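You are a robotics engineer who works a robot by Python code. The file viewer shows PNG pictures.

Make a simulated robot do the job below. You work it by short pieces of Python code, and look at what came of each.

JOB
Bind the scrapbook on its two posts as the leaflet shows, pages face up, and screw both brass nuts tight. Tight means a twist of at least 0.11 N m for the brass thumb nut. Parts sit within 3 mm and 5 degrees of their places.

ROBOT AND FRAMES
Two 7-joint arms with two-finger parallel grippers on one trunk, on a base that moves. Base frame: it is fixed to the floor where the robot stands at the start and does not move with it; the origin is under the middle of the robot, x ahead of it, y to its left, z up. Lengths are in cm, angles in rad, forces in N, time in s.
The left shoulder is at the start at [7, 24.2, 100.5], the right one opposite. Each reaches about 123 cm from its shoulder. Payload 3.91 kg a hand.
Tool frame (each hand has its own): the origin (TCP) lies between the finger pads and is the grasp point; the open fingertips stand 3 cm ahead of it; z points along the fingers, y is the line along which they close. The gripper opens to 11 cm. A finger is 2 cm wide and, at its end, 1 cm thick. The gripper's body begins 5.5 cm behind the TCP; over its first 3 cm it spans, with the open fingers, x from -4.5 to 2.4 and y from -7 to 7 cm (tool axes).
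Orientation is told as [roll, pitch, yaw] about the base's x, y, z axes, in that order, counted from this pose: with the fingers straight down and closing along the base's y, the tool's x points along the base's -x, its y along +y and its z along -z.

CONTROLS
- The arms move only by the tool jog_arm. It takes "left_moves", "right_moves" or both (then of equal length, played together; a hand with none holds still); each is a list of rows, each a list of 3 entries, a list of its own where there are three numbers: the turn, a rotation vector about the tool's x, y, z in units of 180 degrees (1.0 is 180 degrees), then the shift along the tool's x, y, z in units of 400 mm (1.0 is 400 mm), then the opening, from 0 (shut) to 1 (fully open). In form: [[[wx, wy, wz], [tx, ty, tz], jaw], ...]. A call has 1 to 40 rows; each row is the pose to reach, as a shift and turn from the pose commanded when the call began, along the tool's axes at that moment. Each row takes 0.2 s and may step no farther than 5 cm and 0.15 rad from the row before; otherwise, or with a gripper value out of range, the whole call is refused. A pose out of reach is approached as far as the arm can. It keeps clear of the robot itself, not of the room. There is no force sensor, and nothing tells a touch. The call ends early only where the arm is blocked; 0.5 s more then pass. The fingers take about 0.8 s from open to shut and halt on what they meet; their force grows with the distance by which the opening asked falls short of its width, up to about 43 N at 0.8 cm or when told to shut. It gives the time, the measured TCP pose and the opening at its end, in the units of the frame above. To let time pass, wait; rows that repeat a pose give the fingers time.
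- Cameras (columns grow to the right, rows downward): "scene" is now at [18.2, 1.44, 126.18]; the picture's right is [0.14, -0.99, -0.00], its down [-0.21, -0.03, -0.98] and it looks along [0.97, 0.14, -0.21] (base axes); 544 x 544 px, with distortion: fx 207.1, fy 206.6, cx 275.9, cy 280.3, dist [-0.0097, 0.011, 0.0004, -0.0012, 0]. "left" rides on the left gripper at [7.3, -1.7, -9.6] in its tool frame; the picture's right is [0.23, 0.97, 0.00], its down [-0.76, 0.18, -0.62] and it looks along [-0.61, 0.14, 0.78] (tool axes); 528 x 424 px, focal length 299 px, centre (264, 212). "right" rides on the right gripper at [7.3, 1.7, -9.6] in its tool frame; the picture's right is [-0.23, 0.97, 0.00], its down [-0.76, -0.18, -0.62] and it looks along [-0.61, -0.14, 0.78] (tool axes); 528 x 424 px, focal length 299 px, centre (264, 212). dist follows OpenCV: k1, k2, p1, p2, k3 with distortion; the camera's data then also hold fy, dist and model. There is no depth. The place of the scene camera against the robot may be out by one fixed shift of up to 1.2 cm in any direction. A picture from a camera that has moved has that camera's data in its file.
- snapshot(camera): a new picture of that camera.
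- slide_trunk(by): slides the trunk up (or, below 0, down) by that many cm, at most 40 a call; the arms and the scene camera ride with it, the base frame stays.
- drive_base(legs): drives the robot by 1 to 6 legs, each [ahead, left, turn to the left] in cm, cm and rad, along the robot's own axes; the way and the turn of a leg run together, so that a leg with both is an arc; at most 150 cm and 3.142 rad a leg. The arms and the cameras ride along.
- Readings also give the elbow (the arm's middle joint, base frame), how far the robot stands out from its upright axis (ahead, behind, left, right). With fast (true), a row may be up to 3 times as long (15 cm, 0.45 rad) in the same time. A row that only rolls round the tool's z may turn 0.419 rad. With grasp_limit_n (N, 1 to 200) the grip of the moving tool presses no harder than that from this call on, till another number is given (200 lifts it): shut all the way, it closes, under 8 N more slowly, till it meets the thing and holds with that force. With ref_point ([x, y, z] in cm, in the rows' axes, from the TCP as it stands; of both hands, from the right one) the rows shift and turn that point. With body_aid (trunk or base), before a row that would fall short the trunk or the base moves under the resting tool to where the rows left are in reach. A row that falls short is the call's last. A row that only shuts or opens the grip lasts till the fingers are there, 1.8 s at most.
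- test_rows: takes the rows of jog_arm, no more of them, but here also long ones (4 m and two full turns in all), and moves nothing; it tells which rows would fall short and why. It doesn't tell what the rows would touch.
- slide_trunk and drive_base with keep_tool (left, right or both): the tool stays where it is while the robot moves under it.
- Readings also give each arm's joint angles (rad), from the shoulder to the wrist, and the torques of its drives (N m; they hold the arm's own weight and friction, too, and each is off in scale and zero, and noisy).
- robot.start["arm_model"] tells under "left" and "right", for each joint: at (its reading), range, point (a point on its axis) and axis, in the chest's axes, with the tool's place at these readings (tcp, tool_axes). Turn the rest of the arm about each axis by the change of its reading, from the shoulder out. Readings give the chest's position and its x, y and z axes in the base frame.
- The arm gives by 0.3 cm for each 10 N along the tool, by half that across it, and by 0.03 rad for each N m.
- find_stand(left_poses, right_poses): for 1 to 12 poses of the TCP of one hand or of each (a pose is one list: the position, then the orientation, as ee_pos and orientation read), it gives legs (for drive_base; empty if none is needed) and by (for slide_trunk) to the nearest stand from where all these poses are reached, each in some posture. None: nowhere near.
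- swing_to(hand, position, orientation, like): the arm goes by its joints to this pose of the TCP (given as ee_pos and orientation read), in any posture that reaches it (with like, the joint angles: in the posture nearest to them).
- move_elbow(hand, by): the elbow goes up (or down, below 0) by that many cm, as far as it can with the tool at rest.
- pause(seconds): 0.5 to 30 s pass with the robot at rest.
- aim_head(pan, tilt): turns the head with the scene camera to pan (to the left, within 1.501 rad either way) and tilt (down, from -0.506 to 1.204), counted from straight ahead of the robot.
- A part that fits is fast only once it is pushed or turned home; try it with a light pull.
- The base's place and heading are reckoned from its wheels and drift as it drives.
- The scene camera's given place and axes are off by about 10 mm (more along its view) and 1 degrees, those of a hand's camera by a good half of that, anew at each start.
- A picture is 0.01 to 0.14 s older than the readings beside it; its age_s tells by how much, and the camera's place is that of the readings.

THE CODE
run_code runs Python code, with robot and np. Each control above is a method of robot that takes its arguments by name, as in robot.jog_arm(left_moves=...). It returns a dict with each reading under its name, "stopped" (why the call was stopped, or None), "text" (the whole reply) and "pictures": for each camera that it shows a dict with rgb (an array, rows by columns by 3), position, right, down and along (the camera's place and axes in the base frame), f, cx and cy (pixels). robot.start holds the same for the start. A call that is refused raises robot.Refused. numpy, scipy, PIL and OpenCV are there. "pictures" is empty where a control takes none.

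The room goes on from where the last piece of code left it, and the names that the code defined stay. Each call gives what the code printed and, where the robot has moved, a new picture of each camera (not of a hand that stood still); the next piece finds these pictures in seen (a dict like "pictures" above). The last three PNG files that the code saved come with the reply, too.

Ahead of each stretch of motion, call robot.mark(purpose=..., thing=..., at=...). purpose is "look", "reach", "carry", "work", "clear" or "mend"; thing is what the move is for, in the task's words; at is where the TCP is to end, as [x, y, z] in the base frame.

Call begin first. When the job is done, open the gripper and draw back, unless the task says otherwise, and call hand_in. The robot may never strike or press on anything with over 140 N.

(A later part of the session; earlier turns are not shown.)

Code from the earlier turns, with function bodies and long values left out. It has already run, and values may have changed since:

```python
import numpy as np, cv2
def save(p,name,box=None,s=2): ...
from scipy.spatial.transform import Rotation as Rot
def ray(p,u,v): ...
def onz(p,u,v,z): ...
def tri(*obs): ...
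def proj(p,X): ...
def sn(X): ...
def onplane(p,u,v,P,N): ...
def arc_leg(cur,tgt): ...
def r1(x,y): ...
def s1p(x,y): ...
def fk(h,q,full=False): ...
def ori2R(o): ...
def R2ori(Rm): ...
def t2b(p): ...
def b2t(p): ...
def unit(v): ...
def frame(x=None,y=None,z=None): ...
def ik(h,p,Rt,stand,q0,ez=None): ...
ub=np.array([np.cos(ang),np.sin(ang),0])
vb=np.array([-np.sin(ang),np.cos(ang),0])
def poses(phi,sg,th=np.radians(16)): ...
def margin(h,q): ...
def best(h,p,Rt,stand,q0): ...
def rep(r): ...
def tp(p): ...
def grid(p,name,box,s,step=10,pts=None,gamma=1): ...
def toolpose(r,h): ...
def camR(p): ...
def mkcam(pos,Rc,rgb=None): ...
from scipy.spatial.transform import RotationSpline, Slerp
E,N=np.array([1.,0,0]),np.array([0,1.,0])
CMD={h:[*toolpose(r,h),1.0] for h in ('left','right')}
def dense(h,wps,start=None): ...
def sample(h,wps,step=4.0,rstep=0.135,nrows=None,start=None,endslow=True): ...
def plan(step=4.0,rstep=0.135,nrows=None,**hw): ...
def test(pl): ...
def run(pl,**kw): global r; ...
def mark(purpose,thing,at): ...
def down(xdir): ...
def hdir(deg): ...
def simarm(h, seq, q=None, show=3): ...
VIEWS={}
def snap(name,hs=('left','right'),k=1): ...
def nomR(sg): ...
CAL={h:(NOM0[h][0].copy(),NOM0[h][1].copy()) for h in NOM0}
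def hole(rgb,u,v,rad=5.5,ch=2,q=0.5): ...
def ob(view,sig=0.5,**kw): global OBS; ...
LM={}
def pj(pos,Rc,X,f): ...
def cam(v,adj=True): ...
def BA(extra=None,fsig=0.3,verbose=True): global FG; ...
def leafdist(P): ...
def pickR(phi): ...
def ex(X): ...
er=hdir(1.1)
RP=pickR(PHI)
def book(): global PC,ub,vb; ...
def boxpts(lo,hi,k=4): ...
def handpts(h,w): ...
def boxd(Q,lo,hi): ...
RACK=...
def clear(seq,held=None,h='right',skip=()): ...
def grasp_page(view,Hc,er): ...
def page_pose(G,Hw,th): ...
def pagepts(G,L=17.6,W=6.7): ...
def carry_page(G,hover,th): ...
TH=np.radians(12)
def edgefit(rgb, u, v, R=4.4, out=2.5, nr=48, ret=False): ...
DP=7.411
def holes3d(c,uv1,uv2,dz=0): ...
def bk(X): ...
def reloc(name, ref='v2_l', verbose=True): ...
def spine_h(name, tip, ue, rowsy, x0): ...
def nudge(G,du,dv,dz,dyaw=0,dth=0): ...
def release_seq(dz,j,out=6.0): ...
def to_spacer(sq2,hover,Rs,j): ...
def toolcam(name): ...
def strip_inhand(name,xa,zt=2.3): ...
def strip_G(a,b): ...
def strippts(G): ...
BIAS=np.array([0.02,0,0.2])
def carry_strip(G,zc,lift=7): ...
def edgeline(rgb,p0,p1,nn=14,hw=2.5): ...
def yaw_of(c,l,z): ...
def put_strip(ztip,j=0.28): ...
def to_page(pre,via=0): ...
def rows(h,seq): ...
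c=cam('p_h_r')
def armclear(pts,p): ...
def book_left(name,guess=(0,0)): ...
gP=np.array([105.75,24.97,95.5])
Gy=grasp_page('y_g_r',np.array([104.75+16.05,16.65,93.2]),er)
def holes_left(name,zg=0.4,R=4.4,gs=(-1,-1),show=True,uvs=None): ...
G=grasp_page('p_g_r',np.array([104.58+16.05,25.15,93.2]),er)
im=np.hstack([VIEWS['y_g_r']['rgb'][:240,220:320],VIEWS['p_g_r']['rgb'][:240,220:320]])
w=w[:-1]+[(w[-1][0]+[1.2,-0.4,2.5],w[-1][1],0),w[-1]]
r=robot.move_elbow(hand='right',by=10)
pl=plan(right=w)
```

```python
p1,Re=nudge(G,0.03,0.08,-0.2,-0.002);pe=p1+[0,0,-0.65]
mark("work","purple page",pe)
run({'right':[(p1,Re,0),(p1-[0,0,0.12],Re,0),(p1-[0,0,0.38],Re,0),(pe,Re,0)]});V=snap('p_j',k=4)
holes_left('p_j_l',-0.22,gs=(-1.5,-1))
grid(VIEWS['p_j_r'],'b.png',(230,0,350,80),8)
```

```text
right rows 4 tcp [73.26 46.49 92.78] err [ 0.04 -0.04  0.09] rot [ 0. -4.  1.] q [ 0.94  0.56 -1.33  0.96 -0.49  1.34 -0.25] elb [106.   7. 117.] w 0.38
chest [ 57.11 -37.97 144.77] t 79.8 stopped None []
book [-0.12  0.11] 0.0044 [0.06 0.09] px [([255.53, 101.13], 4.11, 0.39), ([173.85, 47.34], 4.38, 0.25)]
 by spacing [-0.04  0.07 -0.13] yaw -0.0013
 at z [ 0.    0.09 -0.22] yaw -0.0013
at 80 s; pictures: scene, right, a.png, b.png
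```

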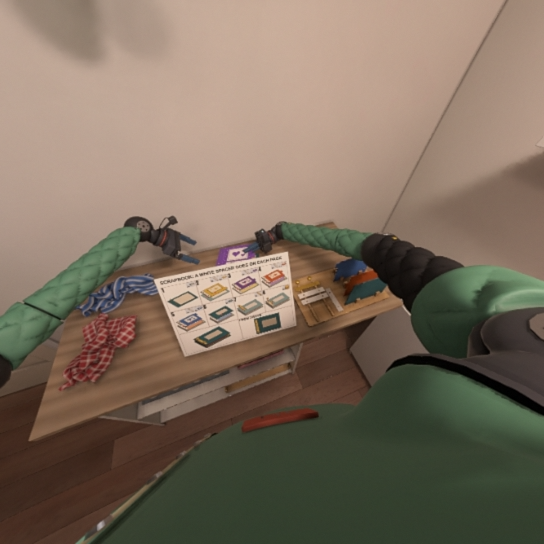

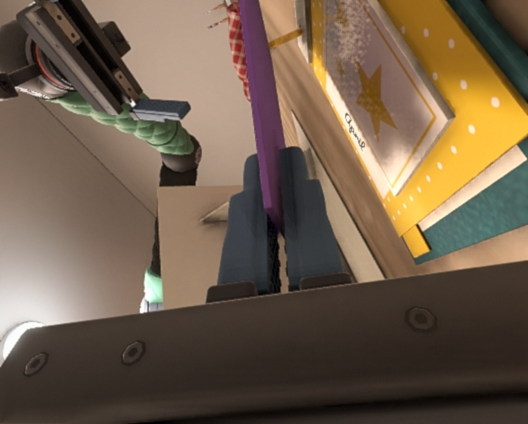

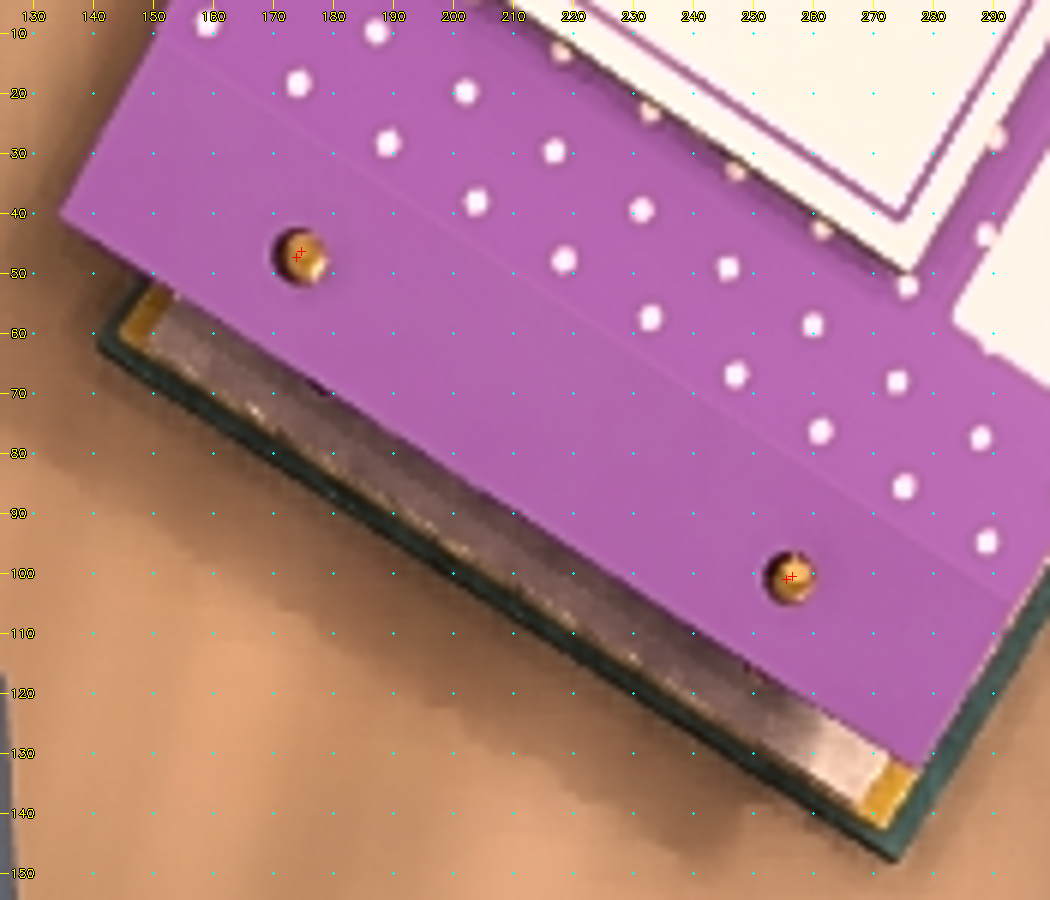

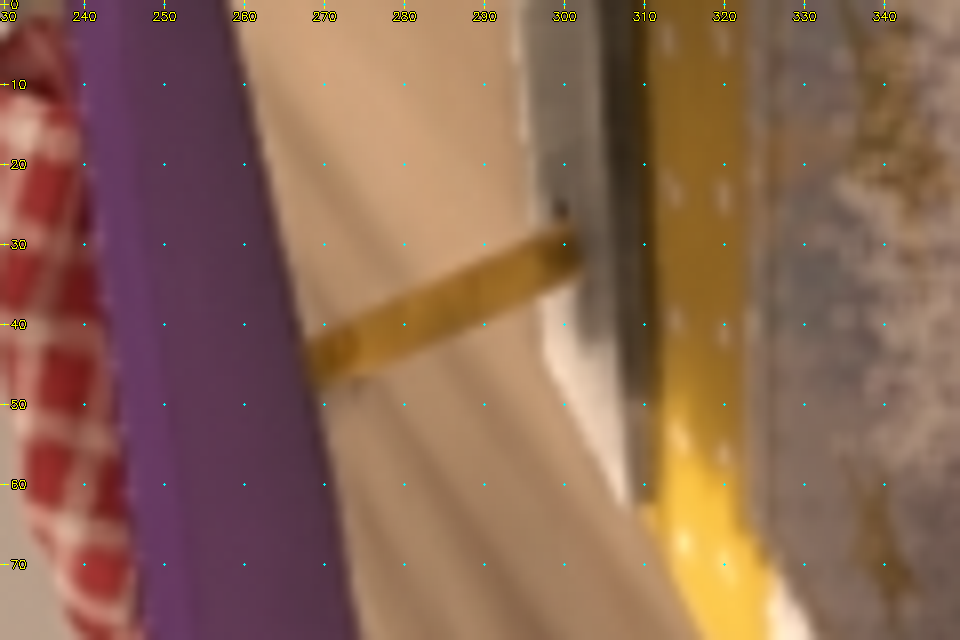

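```python
sq,sq2=release_seq(0.65,0.5)
clear(sq+sq2)
mark("work","purple page",sq[-1][0]);run({'right':sq})
s2c=(LM['s2a']+LM['s2b'])/2;es=unit((LM['s2b']-LM['s2a'])*[1,1,0]);Rs=down(-es)
W2=3.0
hv=np.r_[(s2c+es*1.15)[:2],91.3]+[0,(1.12+0.05)-W2/2,0]
sq=to_spacer(sq2,hv+[0,0,2],Rs,W2/11)+[(hv+[0,0,0.6],Rs,W2/11),(hv,Rs,W2/11)];clear(sq)
mark("reach","white spacer",hv);run({'right':sq});V=snap('s2_h',k=3)
c=cam('s2_h_r')
grid(VIEWS['s2_h_r'],'a.png',(200,0,440,260),4,pts=proj(c,[LM[k] for k in ('s2a','s2b','s3a','s3b','s4a','s4b','bra','brb')]))
save(VIEWS['s2_h_l'],'b.png',(90,0,420,200),3);print(book_left('s2_h_l',(-1.5,-1)))
```

```text
{'table-body': (0.8, 1), 'table-cam': (3.1, 6), 'table-fing': (1.3, 5), 'table-wrist': (4.0, 6), 'wall-cam': (1.5, 0), 'wall-wrist': (4.3, 5)}
right rows 6 tcp [73.26 46.5  92.19] err [ 0.01 -0.02  0.15] rot [ 2. -4.  1.] q [ 0.94  0.55 -1.33  0.94 -0.49  1.35 -0.26] elb [106.   7. 117.] w 5.48
chest [ 57.09 -37.95 144.78] t 82.2 stopped None []
{'leaf-cam': (2.4, 19), 'rack-body': (4.8, 17), 'table-body': (0.8, 0), 'table-cam': (3.1, 0), 'table-fing': (1.3, 0), 'table-wrist': (4.0, 0), 'wall-cam': (1.9, 0), 'wall-wrist': (4.6, 0)}
right rows 22 tcp [93.58 13.86 91.45] err [ 0.1  -0.08  0.15] rot [-1.  2.  2.] q [ 1.03  1.21 -1.69  2.11 -2.1   1.15 -0.56] elb [130. -13. 133.] w 2.99
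chest [ 57.39 -38.41 144.64] t 87.7 stopped None []
(array([-0.12,  0.13,  0.  ]), array([0.07, 0.06]))
at 88 s; pictures: scene, right, a.png, b.png
```

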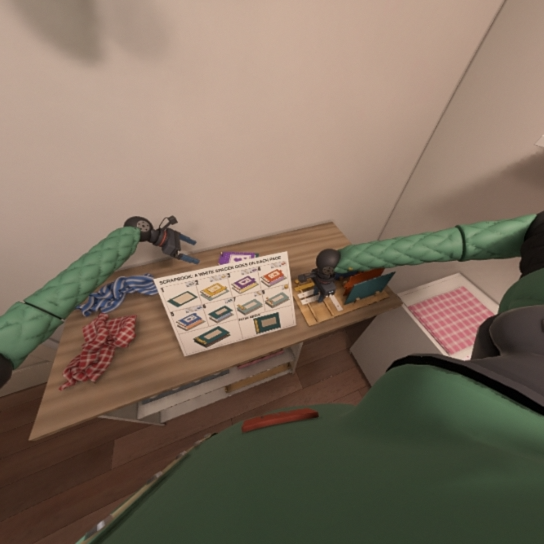

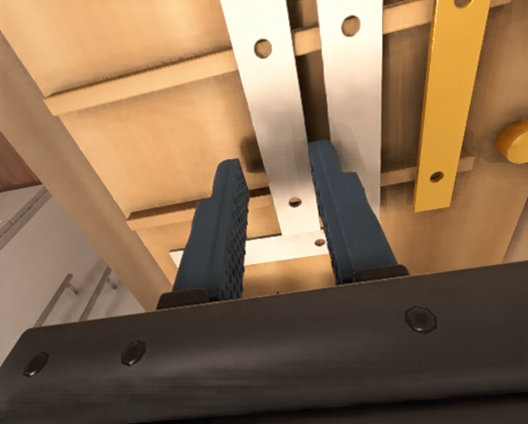

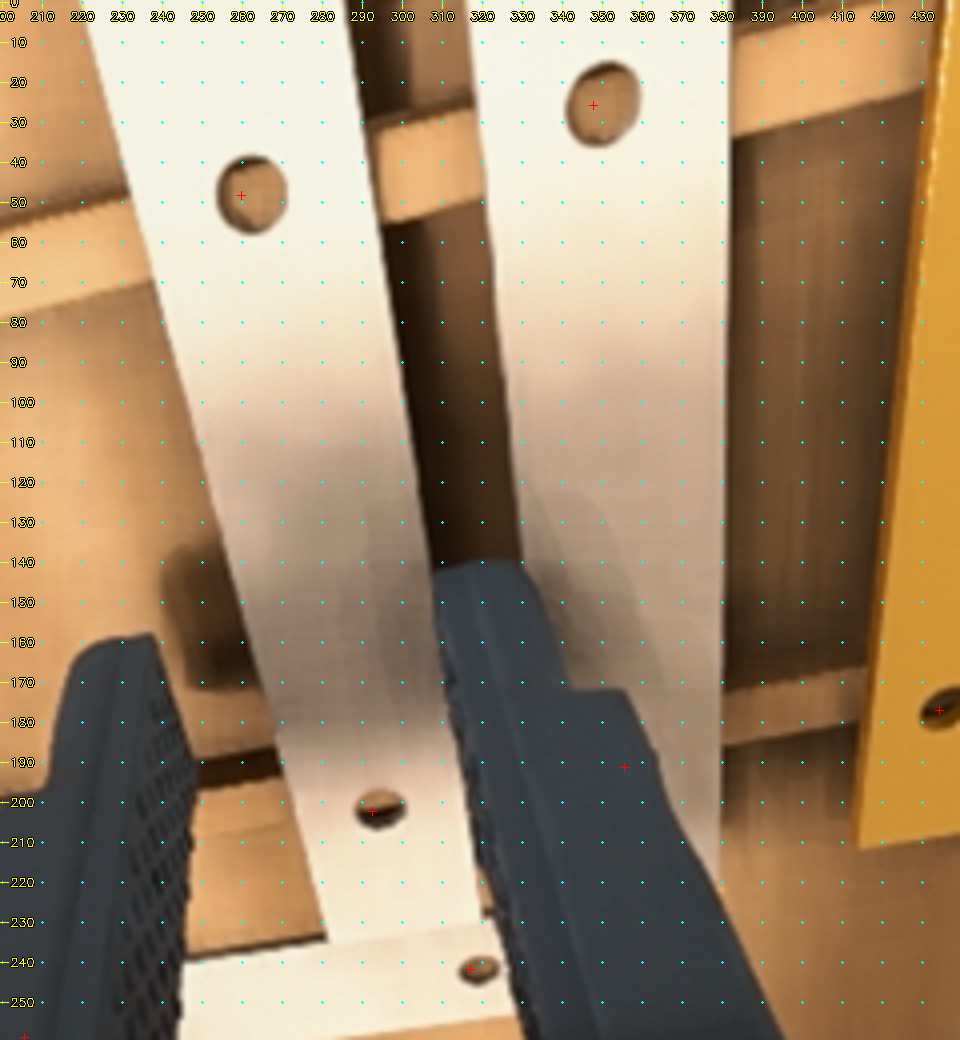

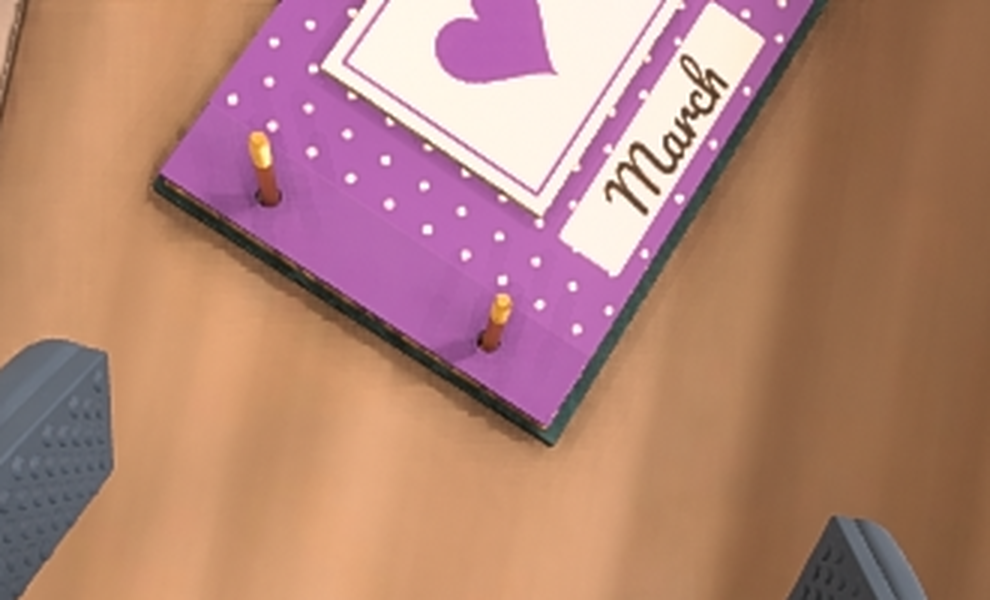

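```python
tc=toolcam('s2_h_r');rgb=VIEWS['s2_h_r']['rgb']
f1=edgefit(rgb,262.3,48,9.3,3);f2=edgefit(rgb,294.7,201.7,5.6);a_,b_=holes3d(tc,f1[0],f2[0]);print(a_,b_)
for nm,p0,p1 in (('s2f',(240,75),(262,160)),('s2r',(296,65),(307,135)),('s3f',(322,60),(329,130))):
    l=edgeline(rgb,p0,p1);print(nm,onz(tc,*l[0],a_[2]),onz(tc,*l[1],a_[2]))
print('finger',[onplane(tc,*uv,np.array([0.97,0,0]),E) for uv in ((307.7,143),(318,140),(327,140.5),(331,145),(336,157),(341,171))])
```

```text
[4.91 0.48 3.44] [-2.5   0.48  3.44]
s2f [ 4.19 -0.62  3.44] [ 0.3  -0.63  3.44]
s2r [4.05 1.6  3.44] [1.08 1.59 3.44]
s3f [4.   2.63 3.44] [1.09 2.63 3.44]
finger [array([0.97, 1.59, 2.87]), array([0.97, 2.05, 2.95]), array([0.97, 2.4 , 2.73]), array([0.97, 2.49, 2.27]), array([0.97, 2.51, 1.23]), array([0.97, 2.5 , 0.19])]
at 88 s; pictures: none, as the robot has not moved
```

```python
p0=CMD['right'][0];p1=p0+[0,0.08,-0.15];g=p1+[0,0,-1.03];j=W2/11
mark("reach","white spacer",g)
run({'right':[(p1,Rs,j),(p1-[0,0,0.25],Rs,j),(p1-[0,0,0.65],Rs,j),(g,Rs,j)]});V=snap('s2_d',('right',),k=2)
tc=toolcam('s2_d_r');rgb=VIEWS['s2_d_r']['rgb']
gs=proj(tc,[[4.9,0.42,2.3],[-2.5,0.42,2.3]])
f1=edgefit(rgb,*gs[0],9.8,3);f2=edgefit(rgb,*gs[1],5.8);print(holes3d(tc,f1[0],f2[0]))
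grid(VIEWS['s2_d_r'],'a.png',(200,0,440,260),3.5)
```

```text
right rows 4 tcp [93.55 14.1  90.39] err [0.07 0.09 0.27] rot [-1.  2.  2.] q [ 1.02  1.2  -1.69  2.09 -2.11  1.14 -0.56] elb [130. -13. 132.] w 2.99
chest [ 57.4  -38.41 144.64] t 88.8 stopped None []
(array([4.9 , 0.36, 2.3 ]), array([-2.51,  0.31,  2.3 ]))
at 89 s; pictures: scene, right, a.png
```

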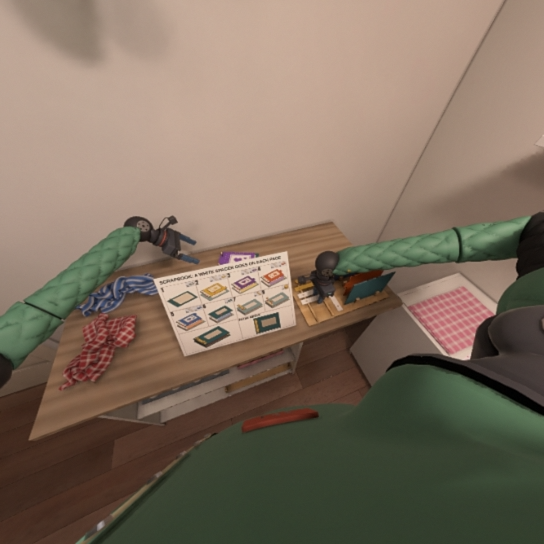

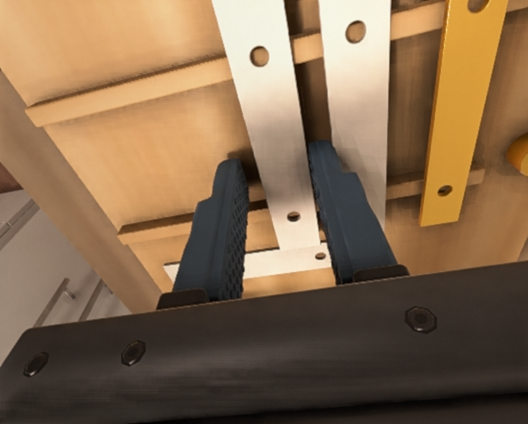

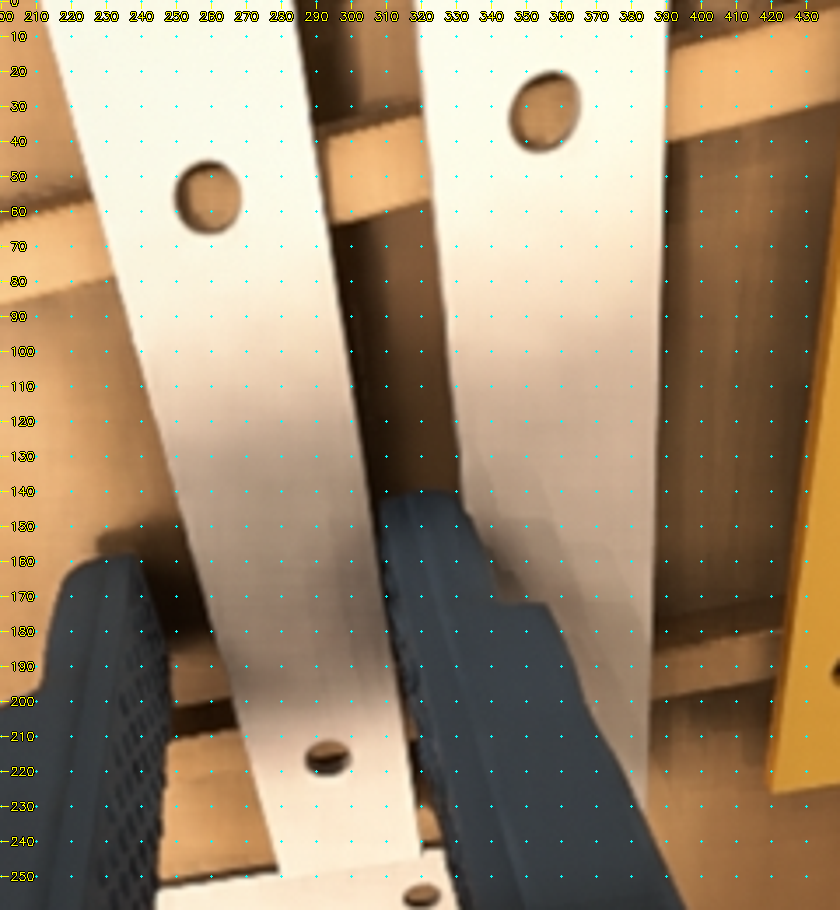

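```python
run({'right':[(g,Rs,0.0)]});V=snap('s2_g',('right',),k=2)
a_,b_=strip_inhand('s2_g_r',4.9);G=strip_G(b_,a_)
BOFF=-0.05*ub+0.05*vb
def carry_strip(G,zc,lift=7):
    g,Rg,_=CMD['right'];pe,Re=page_pose(G,PC+BOFF+[0,0,zc]-BIAS,0)
    Ri=lambda a: Slerp([0,1],Rot.from_matrix([Rg,Re]))(a).as_matrix()
    return [(g+[0,0,2.5],Rg,0),([max(g[0],94.3),g[1]+3,g[2]+lift],Rg,0),([93.5,max(27,g[1]+7),99.5],Ri(0.15),0),([82,40,99.5],Ri(0.55),0),(pe+[5,-1,4],Ri(0.95),0),(pe+[0,0,1.8],Re,0),(pe,Re,0)]
w=carry_strip(G,0.85);pl=plan(right=w);clear(pl['right'],strippts(G));print(test(pl));q=simarm('right',pl['right'],show=4)
pe,Re,_=w[-1];clear([(pe-[0,0,d],Re,0.25) for d in (0,1,2,3)])
```

```text
right rows 1 tcp [93.54 14.05 90.42] err [0.06 0.04 0.3 ] rot [-2.  4.  2.] q [ 1.02  1.2  -1.69  2.09 -2.1   1.14 -0.56] elb [130. -13. 132.] w 2.07
chest [ 57.38 -38.44 144.65] t 89.6 stopped None []
px (array([249.95,  57.08]), np.float64(10.003345064406203), np.float64(0.11093719725992744)) (array([286.01, 216.52]), np.float64(5.707153392743494), np.float64(0.1109033194244315)) guess [248.97  58.67 286.94 217.25] tool [4.94 0.04 2.32] [-2.47 -0.04  2.32]
{'leaf-cam': (2.4, 0), 'other-body': (2.2, 18), 'other-wrist': (4.7, 19), 'rack-held': (4.1, 2), 'table-fing': (3.2, 0), 'table-held': (3.4, 0), 'wall-cam': (3.3, 19)}
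every row is in reach
0 [93.5 14.  92.3] res 0.0 [ 1.03  1.21 -1.69  2.12 -2.08  1.17 -0.56] elb [131. -12. 132.] wr [ 93.  14. 111.] [12.7, 11.1]
4 [93.6 26.2 99.5] res 0.0 [ 1.15  1.12 -1.58  1.96 -1.89  1.29 -0.45] elb [128.  -7. 133.] wr [ 94.  26. 118.] [14.3, 16.3]
8 [87.3 36.2 99.5] res 0.0 [ 1.17  0.91 -1.53  1.75 -1.86  1.35  0.05] elb [122.   2. 130.] wr [ 87.  36. 118.] [17.4, 23.4]
12 [77.1 42.6 99.2] res 0.0 [ 1.16  0.7  -1.48  1.58 -1.88  1.41  0.61] elb [113.   9. 128.] wr [ 77.  43. 118.] [16.1, 24.4]
16 [64.  46.8 96.9] res 0.0 [ 1.14  0.45 -1.45  1.38 -1.93  1.44  1.17] elb [102.  15. 124.] wr [ 64.  47. 116.] [11.8, 24.0]
19 [58.6 47.9 92.9] res 0.0 [ 1.11  0.34 -1.46  1.26 -1.96  1.4   1.28] elb [ 96.  16. 122.] wr [ 59.  48. 112.] [8.4, 23.2]
{'other-body': (2.1, 2), 'other-wrist': (4.7, 0), 'table-fing': (0.8, 3), 'wall-cam': (3.3, 3)}
at 90 s; pictures: scene, right
```

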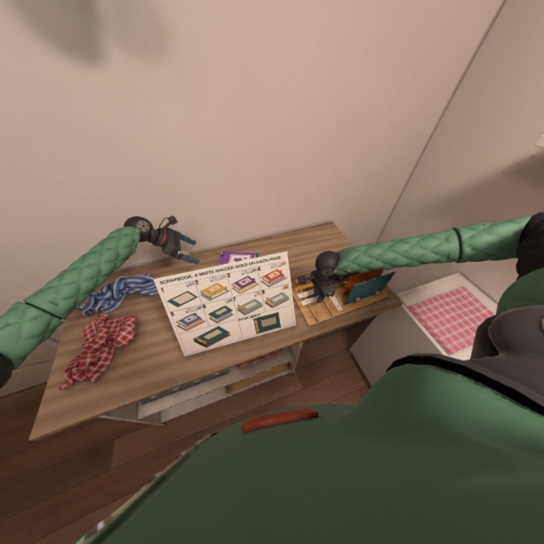

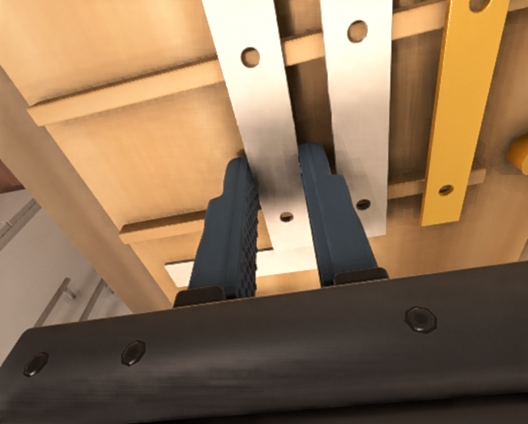

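```python
q0,e_,pts=ik('right',CMD['right'][0],CMD['right'][1],b2t(r['chest position'])+[0,1.2,-0.8],np.array(r['right_joint angles']),141);print(q0);q=simarm('right',pl['right'],q0,show=10)
mark("carry","white spacer",w[-1][0])
r=robot.move_elbow(hand='right',by=9);rep(r)
run(pl);V=snap('s2_p',k=4)
a_,b_=strip_inhand('s2_p_r',4.94)
c=cam('s2_p_r');v=VIEWS['s2_p_r'];print('kin',bk(v['p']+v['R']@a_),bk(v['p']+v['R']@b_))
grid(v,'a.png',(232,40,268,76),18,step=5,pts=proj(c,LM['t2']))
grid(VIEWS['s2_p_l'],'b.png',(110,0,320,160),5,pts=proj(cam('v2_l'),[LM[k] for k in ('t1','t2','A','B')]))
```

```text
[ 1.54  1.08 -2.34  2.1  -2.05  0.91 -0.41]
0 [93.5 14.  92.3] res 0.0 [ 1.57  1.1  -2.34  2.12 -2.02  0.94 -0.43] elb [128.  -4. 142.] wr [ 93.  14. 111.] [12.7, 11.1]
10 [82.4 39.7 99.5] res 0.0 [ 1.59  0.73 -2.11  1.67 -1.6   1.05  0.39] elb [115.  11. 144.] wr [ 82.  40. 118.] [18.9, 30.1]
19 [58.6 47.9 92.9] res 0.0 [ 1.45  0.28 -2.05  1.26 -1.52  1.05  1.34] elb [ 93.  21. 136.] wr [ 59.  48. 112.] [17.4, 36.3]
left tcp [ 48.55  45.85 100.95] q [ 0.87  0.57 -1.01  1.45  1.59 -1.15  2.14] elb [  5.8   4.2 115.6] w 10.97
right tcp [93.54 14.09 90.42] q [ 1.51  1.11 -2.29  2.09 -2.06  0.94 -0.43] elb [128.2  -5.6 140.8] w 2.07
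base [ 56.94 -39.4 ] 0.006 chest [ 57.36 -38.37 144.62] t 91.7 stopped None []
right rows 20 tcp [58.85 47.8  93.06] err [ 0.23 -0.11  0.2 ] rot [0. 0. 3.] q [ 1.36  0.34 -1.86  1.28 -1.68  1.16  1.35] elb [ 95.  19. 133.] w 2.07
chest [ 56.96 -38.05 144.68] t 96.9 stopped None []
px (array([249.9 ,  57.33]), np.float64(10.227103239664112), np.float64(0.1404618351419991)) (array([286.64, 216.65]), np.float64(5.849879308173684), np.float64(0.13744564190076258)) guess [248.67  57.44 286.79 216.65] tool [4.93 0.04 2.31] [-2.48 -0.01  2.31]
kin [0.14 3.75 0.85] [ 0.2  -3.66  0.85]
at 97 s; pictures: scene, right, a.png, b.png
```

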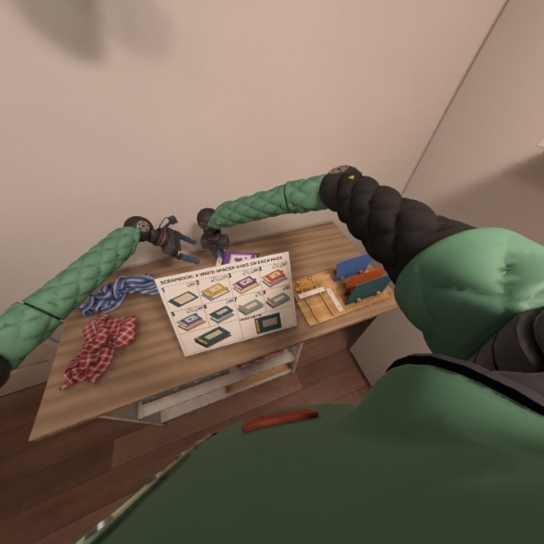

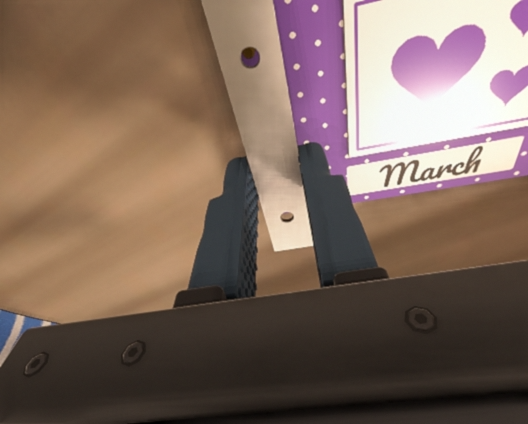

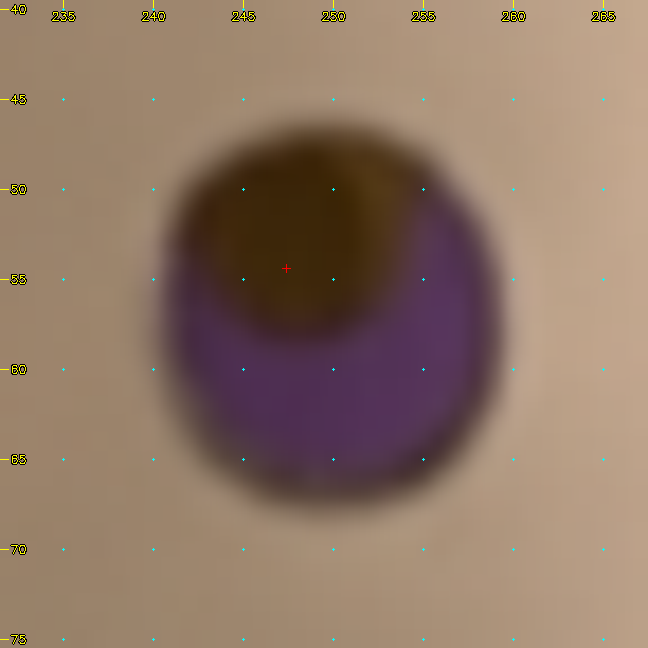

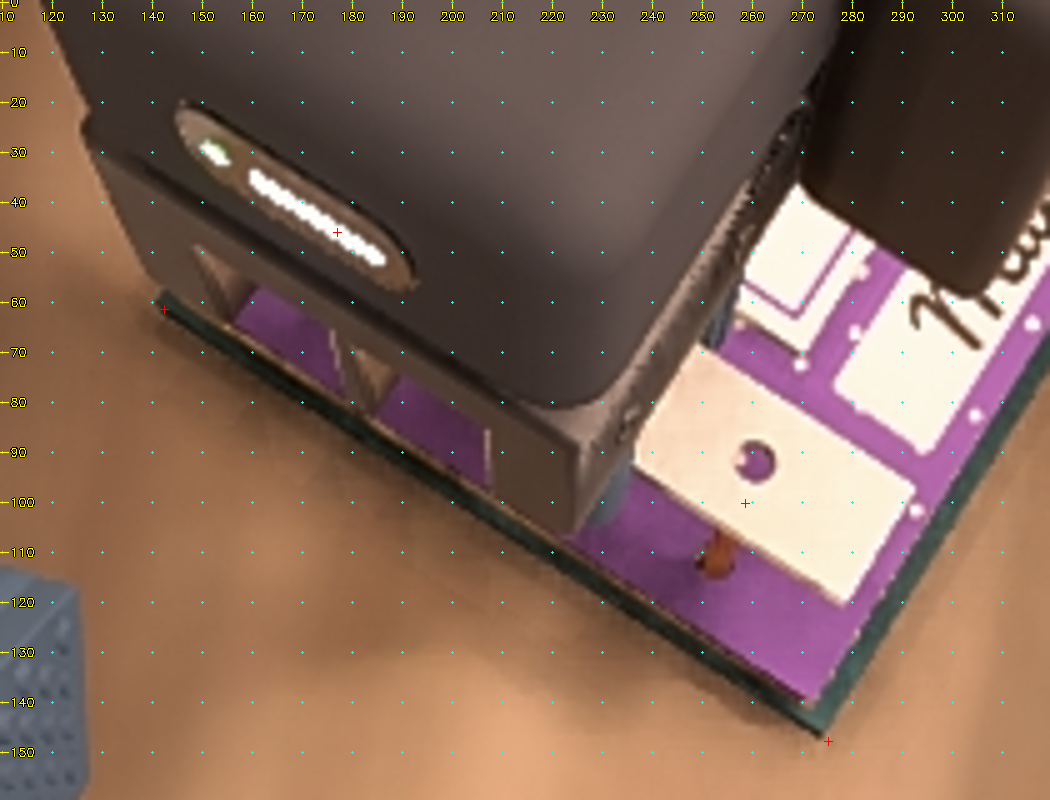

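```python
def strip_off(nm,tip,a_,b_,luv,gs=(-1,-1.5)):
    c=cam(nm+'_r');v=VIEWS[nm+'_r'];Ha=bk(v['p']+v['R']@a_);Hb=bk(v['p']+v['R']@b_)
    T=bk(onz(c,*tip,PC[2]));print('far: tip',T,'hole-tip',Ha-T,'kin yaw',round(-(Ha[0]-Hb[0])/DP,4))
    d,q_=book_left(nm+'_l',gs);f=edgefit(VIEWS[nm+'_l']['rgb'],*luv,4.3)
    print('book',d[:2],round(d[2],4),q_,'near px',f,'hole-tip',bk(onz(cam('v2_l'),*f[0],PC[2]+Hb[2]))-[d[0]+d[2]*DP/2,d[1]-DP/2,0])
strip_off('s2_p',(248,50.8),a_,b_,(260.7,92))
```

```text
far: tip [0.05 3.81 0.  ] hole-tip [ 0.09 -0.07  0.85] kin yaw 0.0082
book [0.01 0.19] 0.0043 [0.12 0.1 ] near px (array([260.67,  91.85]), np.float64(4.192030352445366), np.float64(0.5109014520489563)) hole-tip [ 0.24 -0.07  0.85]
at 97 s; pictures: none, as the robot has not moved
```

```python
def strip_edges_left(nm,zt,l1,l2,gs=(-1,-1.5)):
    d,q_=book_left(nm,gs);cl=cam('v2_l');rl=VIEWS[nm]['rgb']
    for l in (l1,l2):
        ee=edgeline(rl,*l,hw=2);a,b=[bk(onz(cl,*p,PC[2]+zt))-[d[0],d[1],0] for p in ee[:2]];print(a,b,round(ee[2],2))
strip_edges_left('s2_p_l',0.85,((254,71),(290,95)),((239,93.5),(275,118)))
print('s1');strip_edges_left('s1_p_l',0.96,((230,53.5),(290,96.5)),((212,76),(276,119)))
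print('s1 in');strip_edges_left('s1_q_l',-0.1,((230,63),(286,102)),((212,85),(272,124)))
grid(VIEWS['s2_p_l'],'a.png',(230,62,300,126),13,step=5)
```

```text
[ 1.34 -2.5   0.85] [ 1.39 -5.79  0.85] 0.04
[-0.89 -2.48  0.85] [-0.85 -5.75  0.85] 0.24
s1
[ 1.15 -0.3   0.96] [ 1.16 -5.83  0.96] 0.05
[-1.05 -0.14  0.96] [-1.03 -5.83  0.96] 0.06
s1 in
[ 1.08 -0.41 -0.1 ] [ 1.09 -5.75 -0.1 ] 0.05
[-1.13 -0.21 -0.1 ] [-1.11 -5.73 -0.1 ] 0.09
at 97 s; pictures: a.png
```

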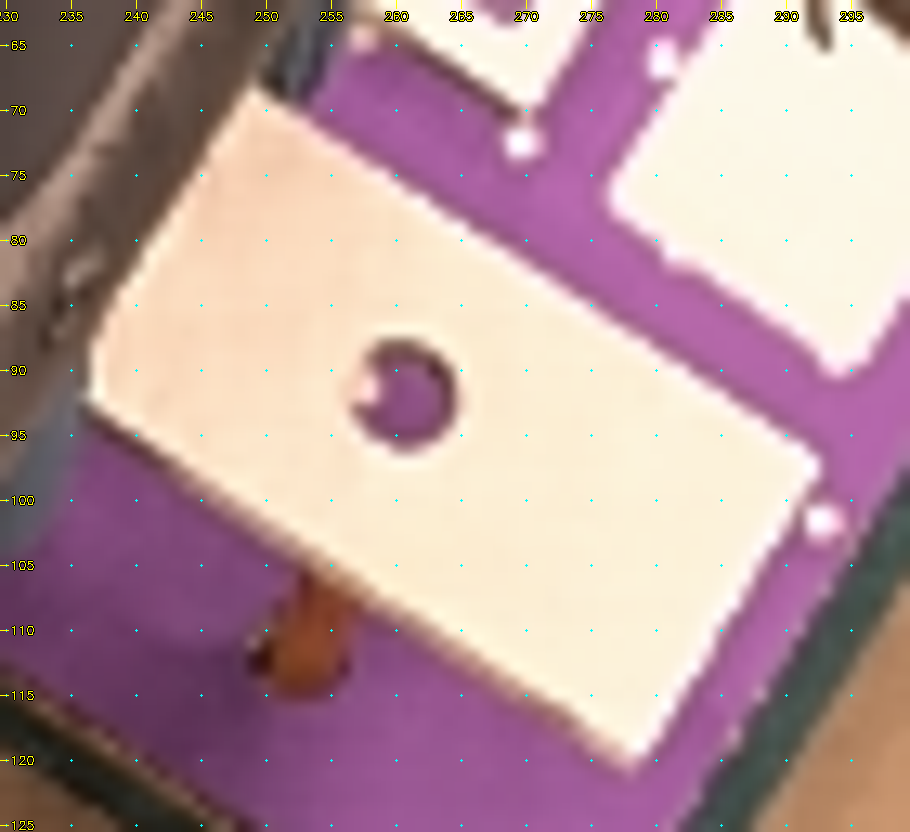

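```python
G=strip_G(b_,a_)
p1,Re=nudge(G,-0.15,0.07,-0.15,-0.012);pe=p1+[0,0,-0.8]
mark("work","white spacer",pe)
run({'right':[(p1,Re,0),(p1-[0,0,0.12],Re,0),(p1-[0,0,0.42],Re,0),(pe,Re,0)]});V=snap('s2_q',k=2)
a2,b2=strip_inhand('s2_q_r',4.93)
grid(VIEWS['s2_q_r'],'b.png',(190,0,370,260),3.5)
grid(VIEWS['s2_q_l'],'a.png',(200,50,320,160),6)
```

```text
right rows 4 tcp [58.68 48.   91.92] err [ 0.19 -0.03  0.01] rot [-2. -2. -2.] q [ 1.35  0.33 -1.87  1.25 -1.68  1.16  1.35] elb [ 95.  18. 132.] w 2.07
chest [ 56.92 -38.05 144.68] t 98.0 stopped None []
px (array([250.08,  57.4 ]), np.float64(10.640775427491317), np.float64(0.08705626400273839)) (array([286.86, 217.13]), np.float64(6.1080016157821895), np.float64(0.15557554717394198)) guess [248.75  57.75 286.83 216.8 ] tool [4.94 0.05 2.27] [-2.47  0.    2.27]
at 98 s; pictures: scene, right, b.png, a.png
```

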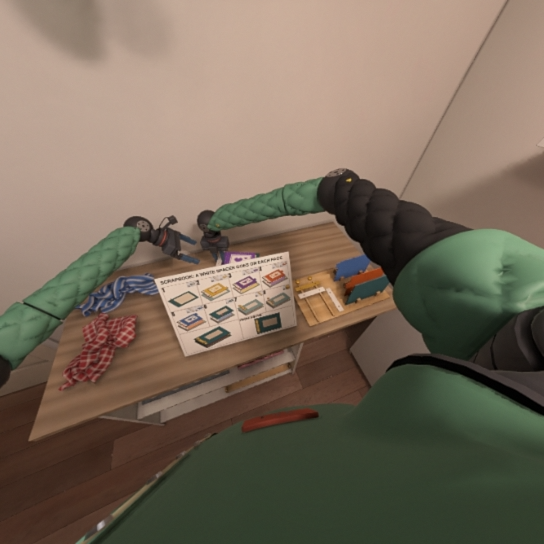

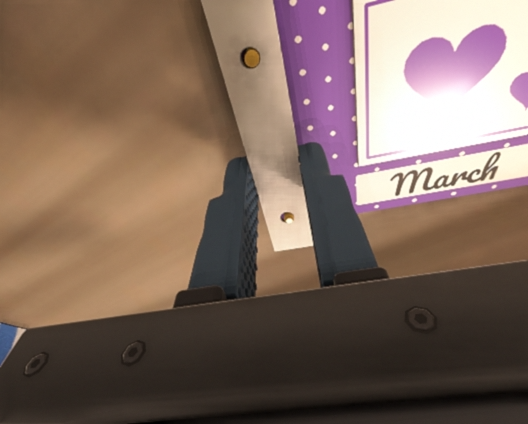

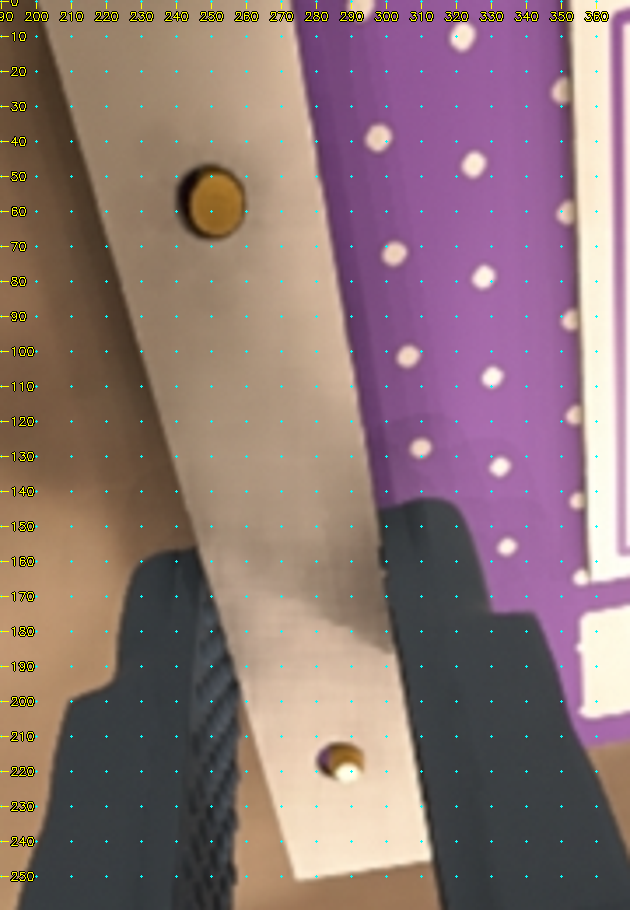

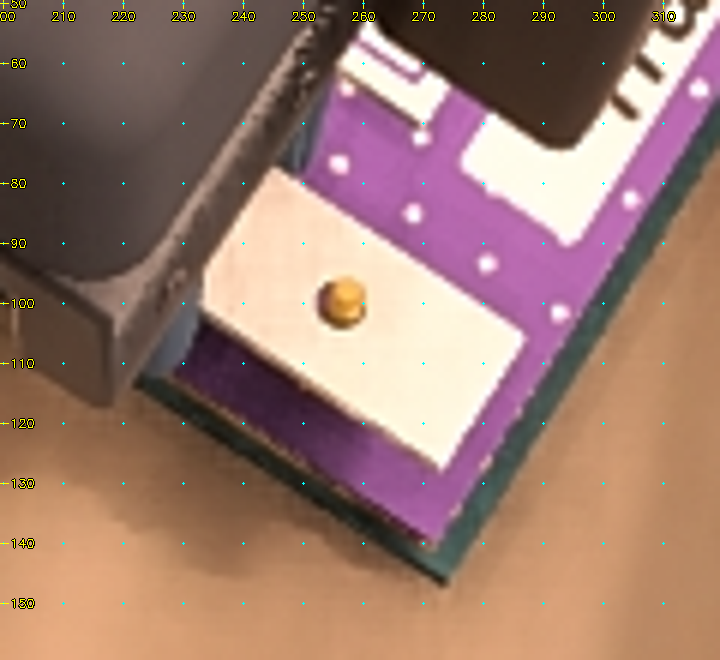

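```python
sq=put_strip(87.5);sq=[(p+0.03*ub,Rq,j) for p,Rq,j in sq]
mark("work","white spacer",sq[-1][0]);run({'right':sq});V=snap('s2_r',k=1)
v=VIEWS['s1_r_r'];hp=handpts('right',3.0)
cb=CAL['right'][0]+boxpts([-1.3,-1.3,-2.6],[1.3,1.3,0],2)@CAL['right'][1].T
grid(VIEWS['s1_r_l'],'a.png',(90,0,420,200),4,step=20,pts=proj(cam('s1_r_l'),np.vstack([cb,boxpts([-2.4,-5.9,-10],[2.4,5.9,-5.5],2)])@v['R'].T+v['p']))
for phi,dz,di in ((34,4.3,1.1),(32,3.9,0.85),(34,3.8,0.85)):
    Rq=pickR(np.radians(phi));g=np.array([104.9+di,12.27,99.84-dz]);print(phi,'green corner in tool',Rq.T@(np.array([103.06,7.8,100.5])-g))
    pre=g+[-0.5,0,8.3]
    pl2=plan(right=to_page(pre)+[(g,Rq,0.22)]);print(test(pl2))
q=simarm('right',pl2['right'],show=5)
```

```text
right rows 3 tcp [58.74 47.98 90.41] err [ 0.2  -0.03  0.16] rot [ 2. -6. -1.] q [ 1.33  0.32 -1.87  1.23 -1.69  1.14  1.35] elb [ 94.  18. 131.] w 3.07
chest [ 56.92 -38.04 144.68] t 98.9 stopped None []
34 green corner in tool [ 2.42  4.41 -5.28]
every row is in reach
32 green corner in tool [ 2.4   4.42 -4.77]
every row is in reach
34 green corner in tool [ 2.15  4.42 -4.79]
every row is in reach
0 [58.5 48.  92.4] res 0.0 [ 1.34  0.32 -1.87  1.26 -1.67  1.16  1.35] elb [ 95.  20. 132.] wr [ 59.  48. 111.] [14.6, 32.0]
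5 [ 73.   43.5 102.5] res 0.0 [ 1.46  0.63 -1.86  1.59 -1.66  1.23  1.61] elb [110.  15. 139.] wr [ 73.  44. 122.] [19.9, 33.3]
10 [ 89.5  36.1 108.6] res 0.0 [ 1.57  0.94 -1.9   1.84 -1.73  1.35  1.95] elb [122.   4. 143.] wr [ 87.  36. 127.] [19.3, 30.1]
15 [ 98.2  19.4 109. ] res 0.0 [ 1.6   1.2  -2.    2.2  -2.    1.56  2.38] elb [130.  -8. 143.] wr [ 91.  19. 127.] [14.3, 23.1]
20 [105.6  12.3 100.1] res 0.0 [ 1.44  1.15 -2.18  2.19 -2.39  1.86  2.79] elb [129.  -6. 139.] wr [ 91.  12. 112.] [11.8, 11.1]
22 [105.8  12.3  96. ] res 0.0 [ 1.38  1.07 -2.21  2.12 -2.43  1.9   2.85] elb [127.  -3. 137.] wr [ 90.  12. 107.] [9.9, 8.7]
at 99 s; pictures: scene, right, a.png
```

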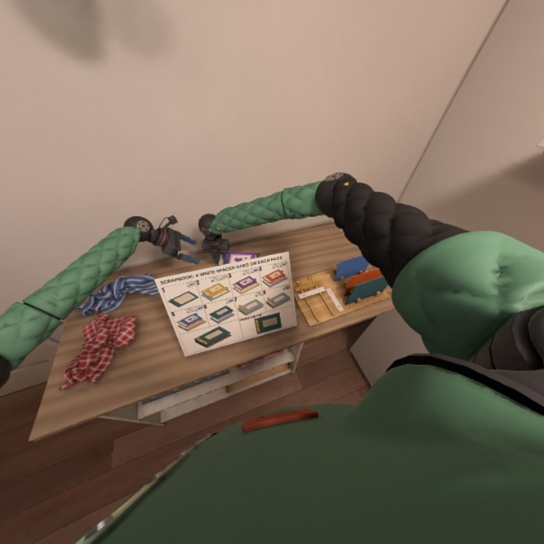

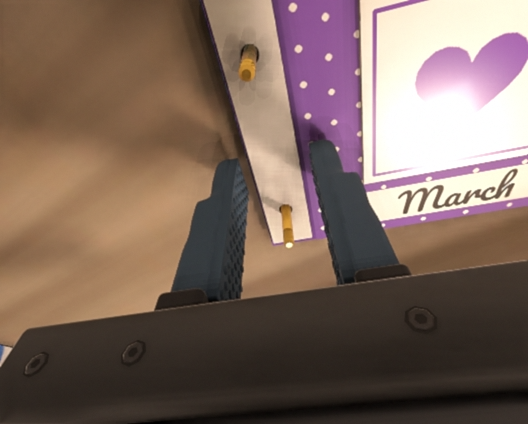

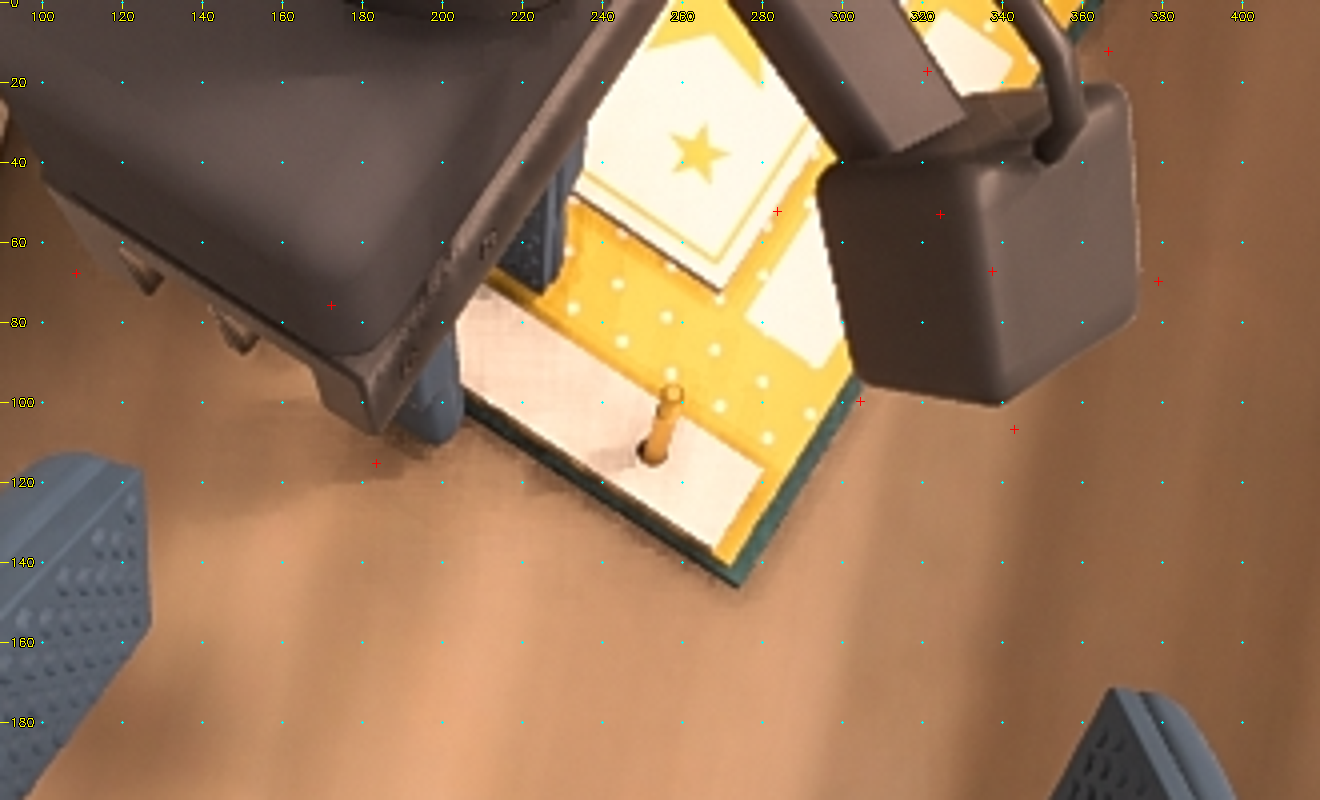

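```python
gO=np.array([105.76,12.30,95.83]);pre=gO+[-0.5,0,8.2]
pl=plan(right=to_page(pre),rstep=0.14);clear(pl['right'])
mark("reach","orange page",pre);run(pl);V=snap('o_h',k=3)
c=cam('o_h_r')
grid(VIEWS['o_h_r'],'a.png',(200,0,440,300),3.6,gamma=0.7,pts=proj(c,[LM[k] for k in ('oTL','oTab','blTL','blTab')]+[[116.57,12.46,99.84],[103.06,7.7,100.5]]))
save(VIEWS['o_h_l'],'b.png',(90,0,420,200),3);print(book_left('o_h_l',(-1.5,-1)))
```

```text
{'other-body': (2.0, 0), 'other-fing': (4.9, 0), 'other-wrist': (4.7, 0), 'rack-fing': (1.5, 19), 'table-fing': (3.3, 0), 'wall-cam': (3.2, 0)}
right rows 20 tcp [105.27  12.3  104.21] err [0.01 0.   0.18] rot [ 2. -1.  0.] q [ 1.55  1.22 -2.15  2.25 -2.31  1.79  2.73] elb [131. -11. 143.] w 2.64
chest [ 57.37 -38.38 144.68] t 104.0 stopped None []
(array([-0.15,  0.13,  0.  ]), array([0.1 , 0.07]))
at 104 s; pictures: scene, right, a.png, b.png
```

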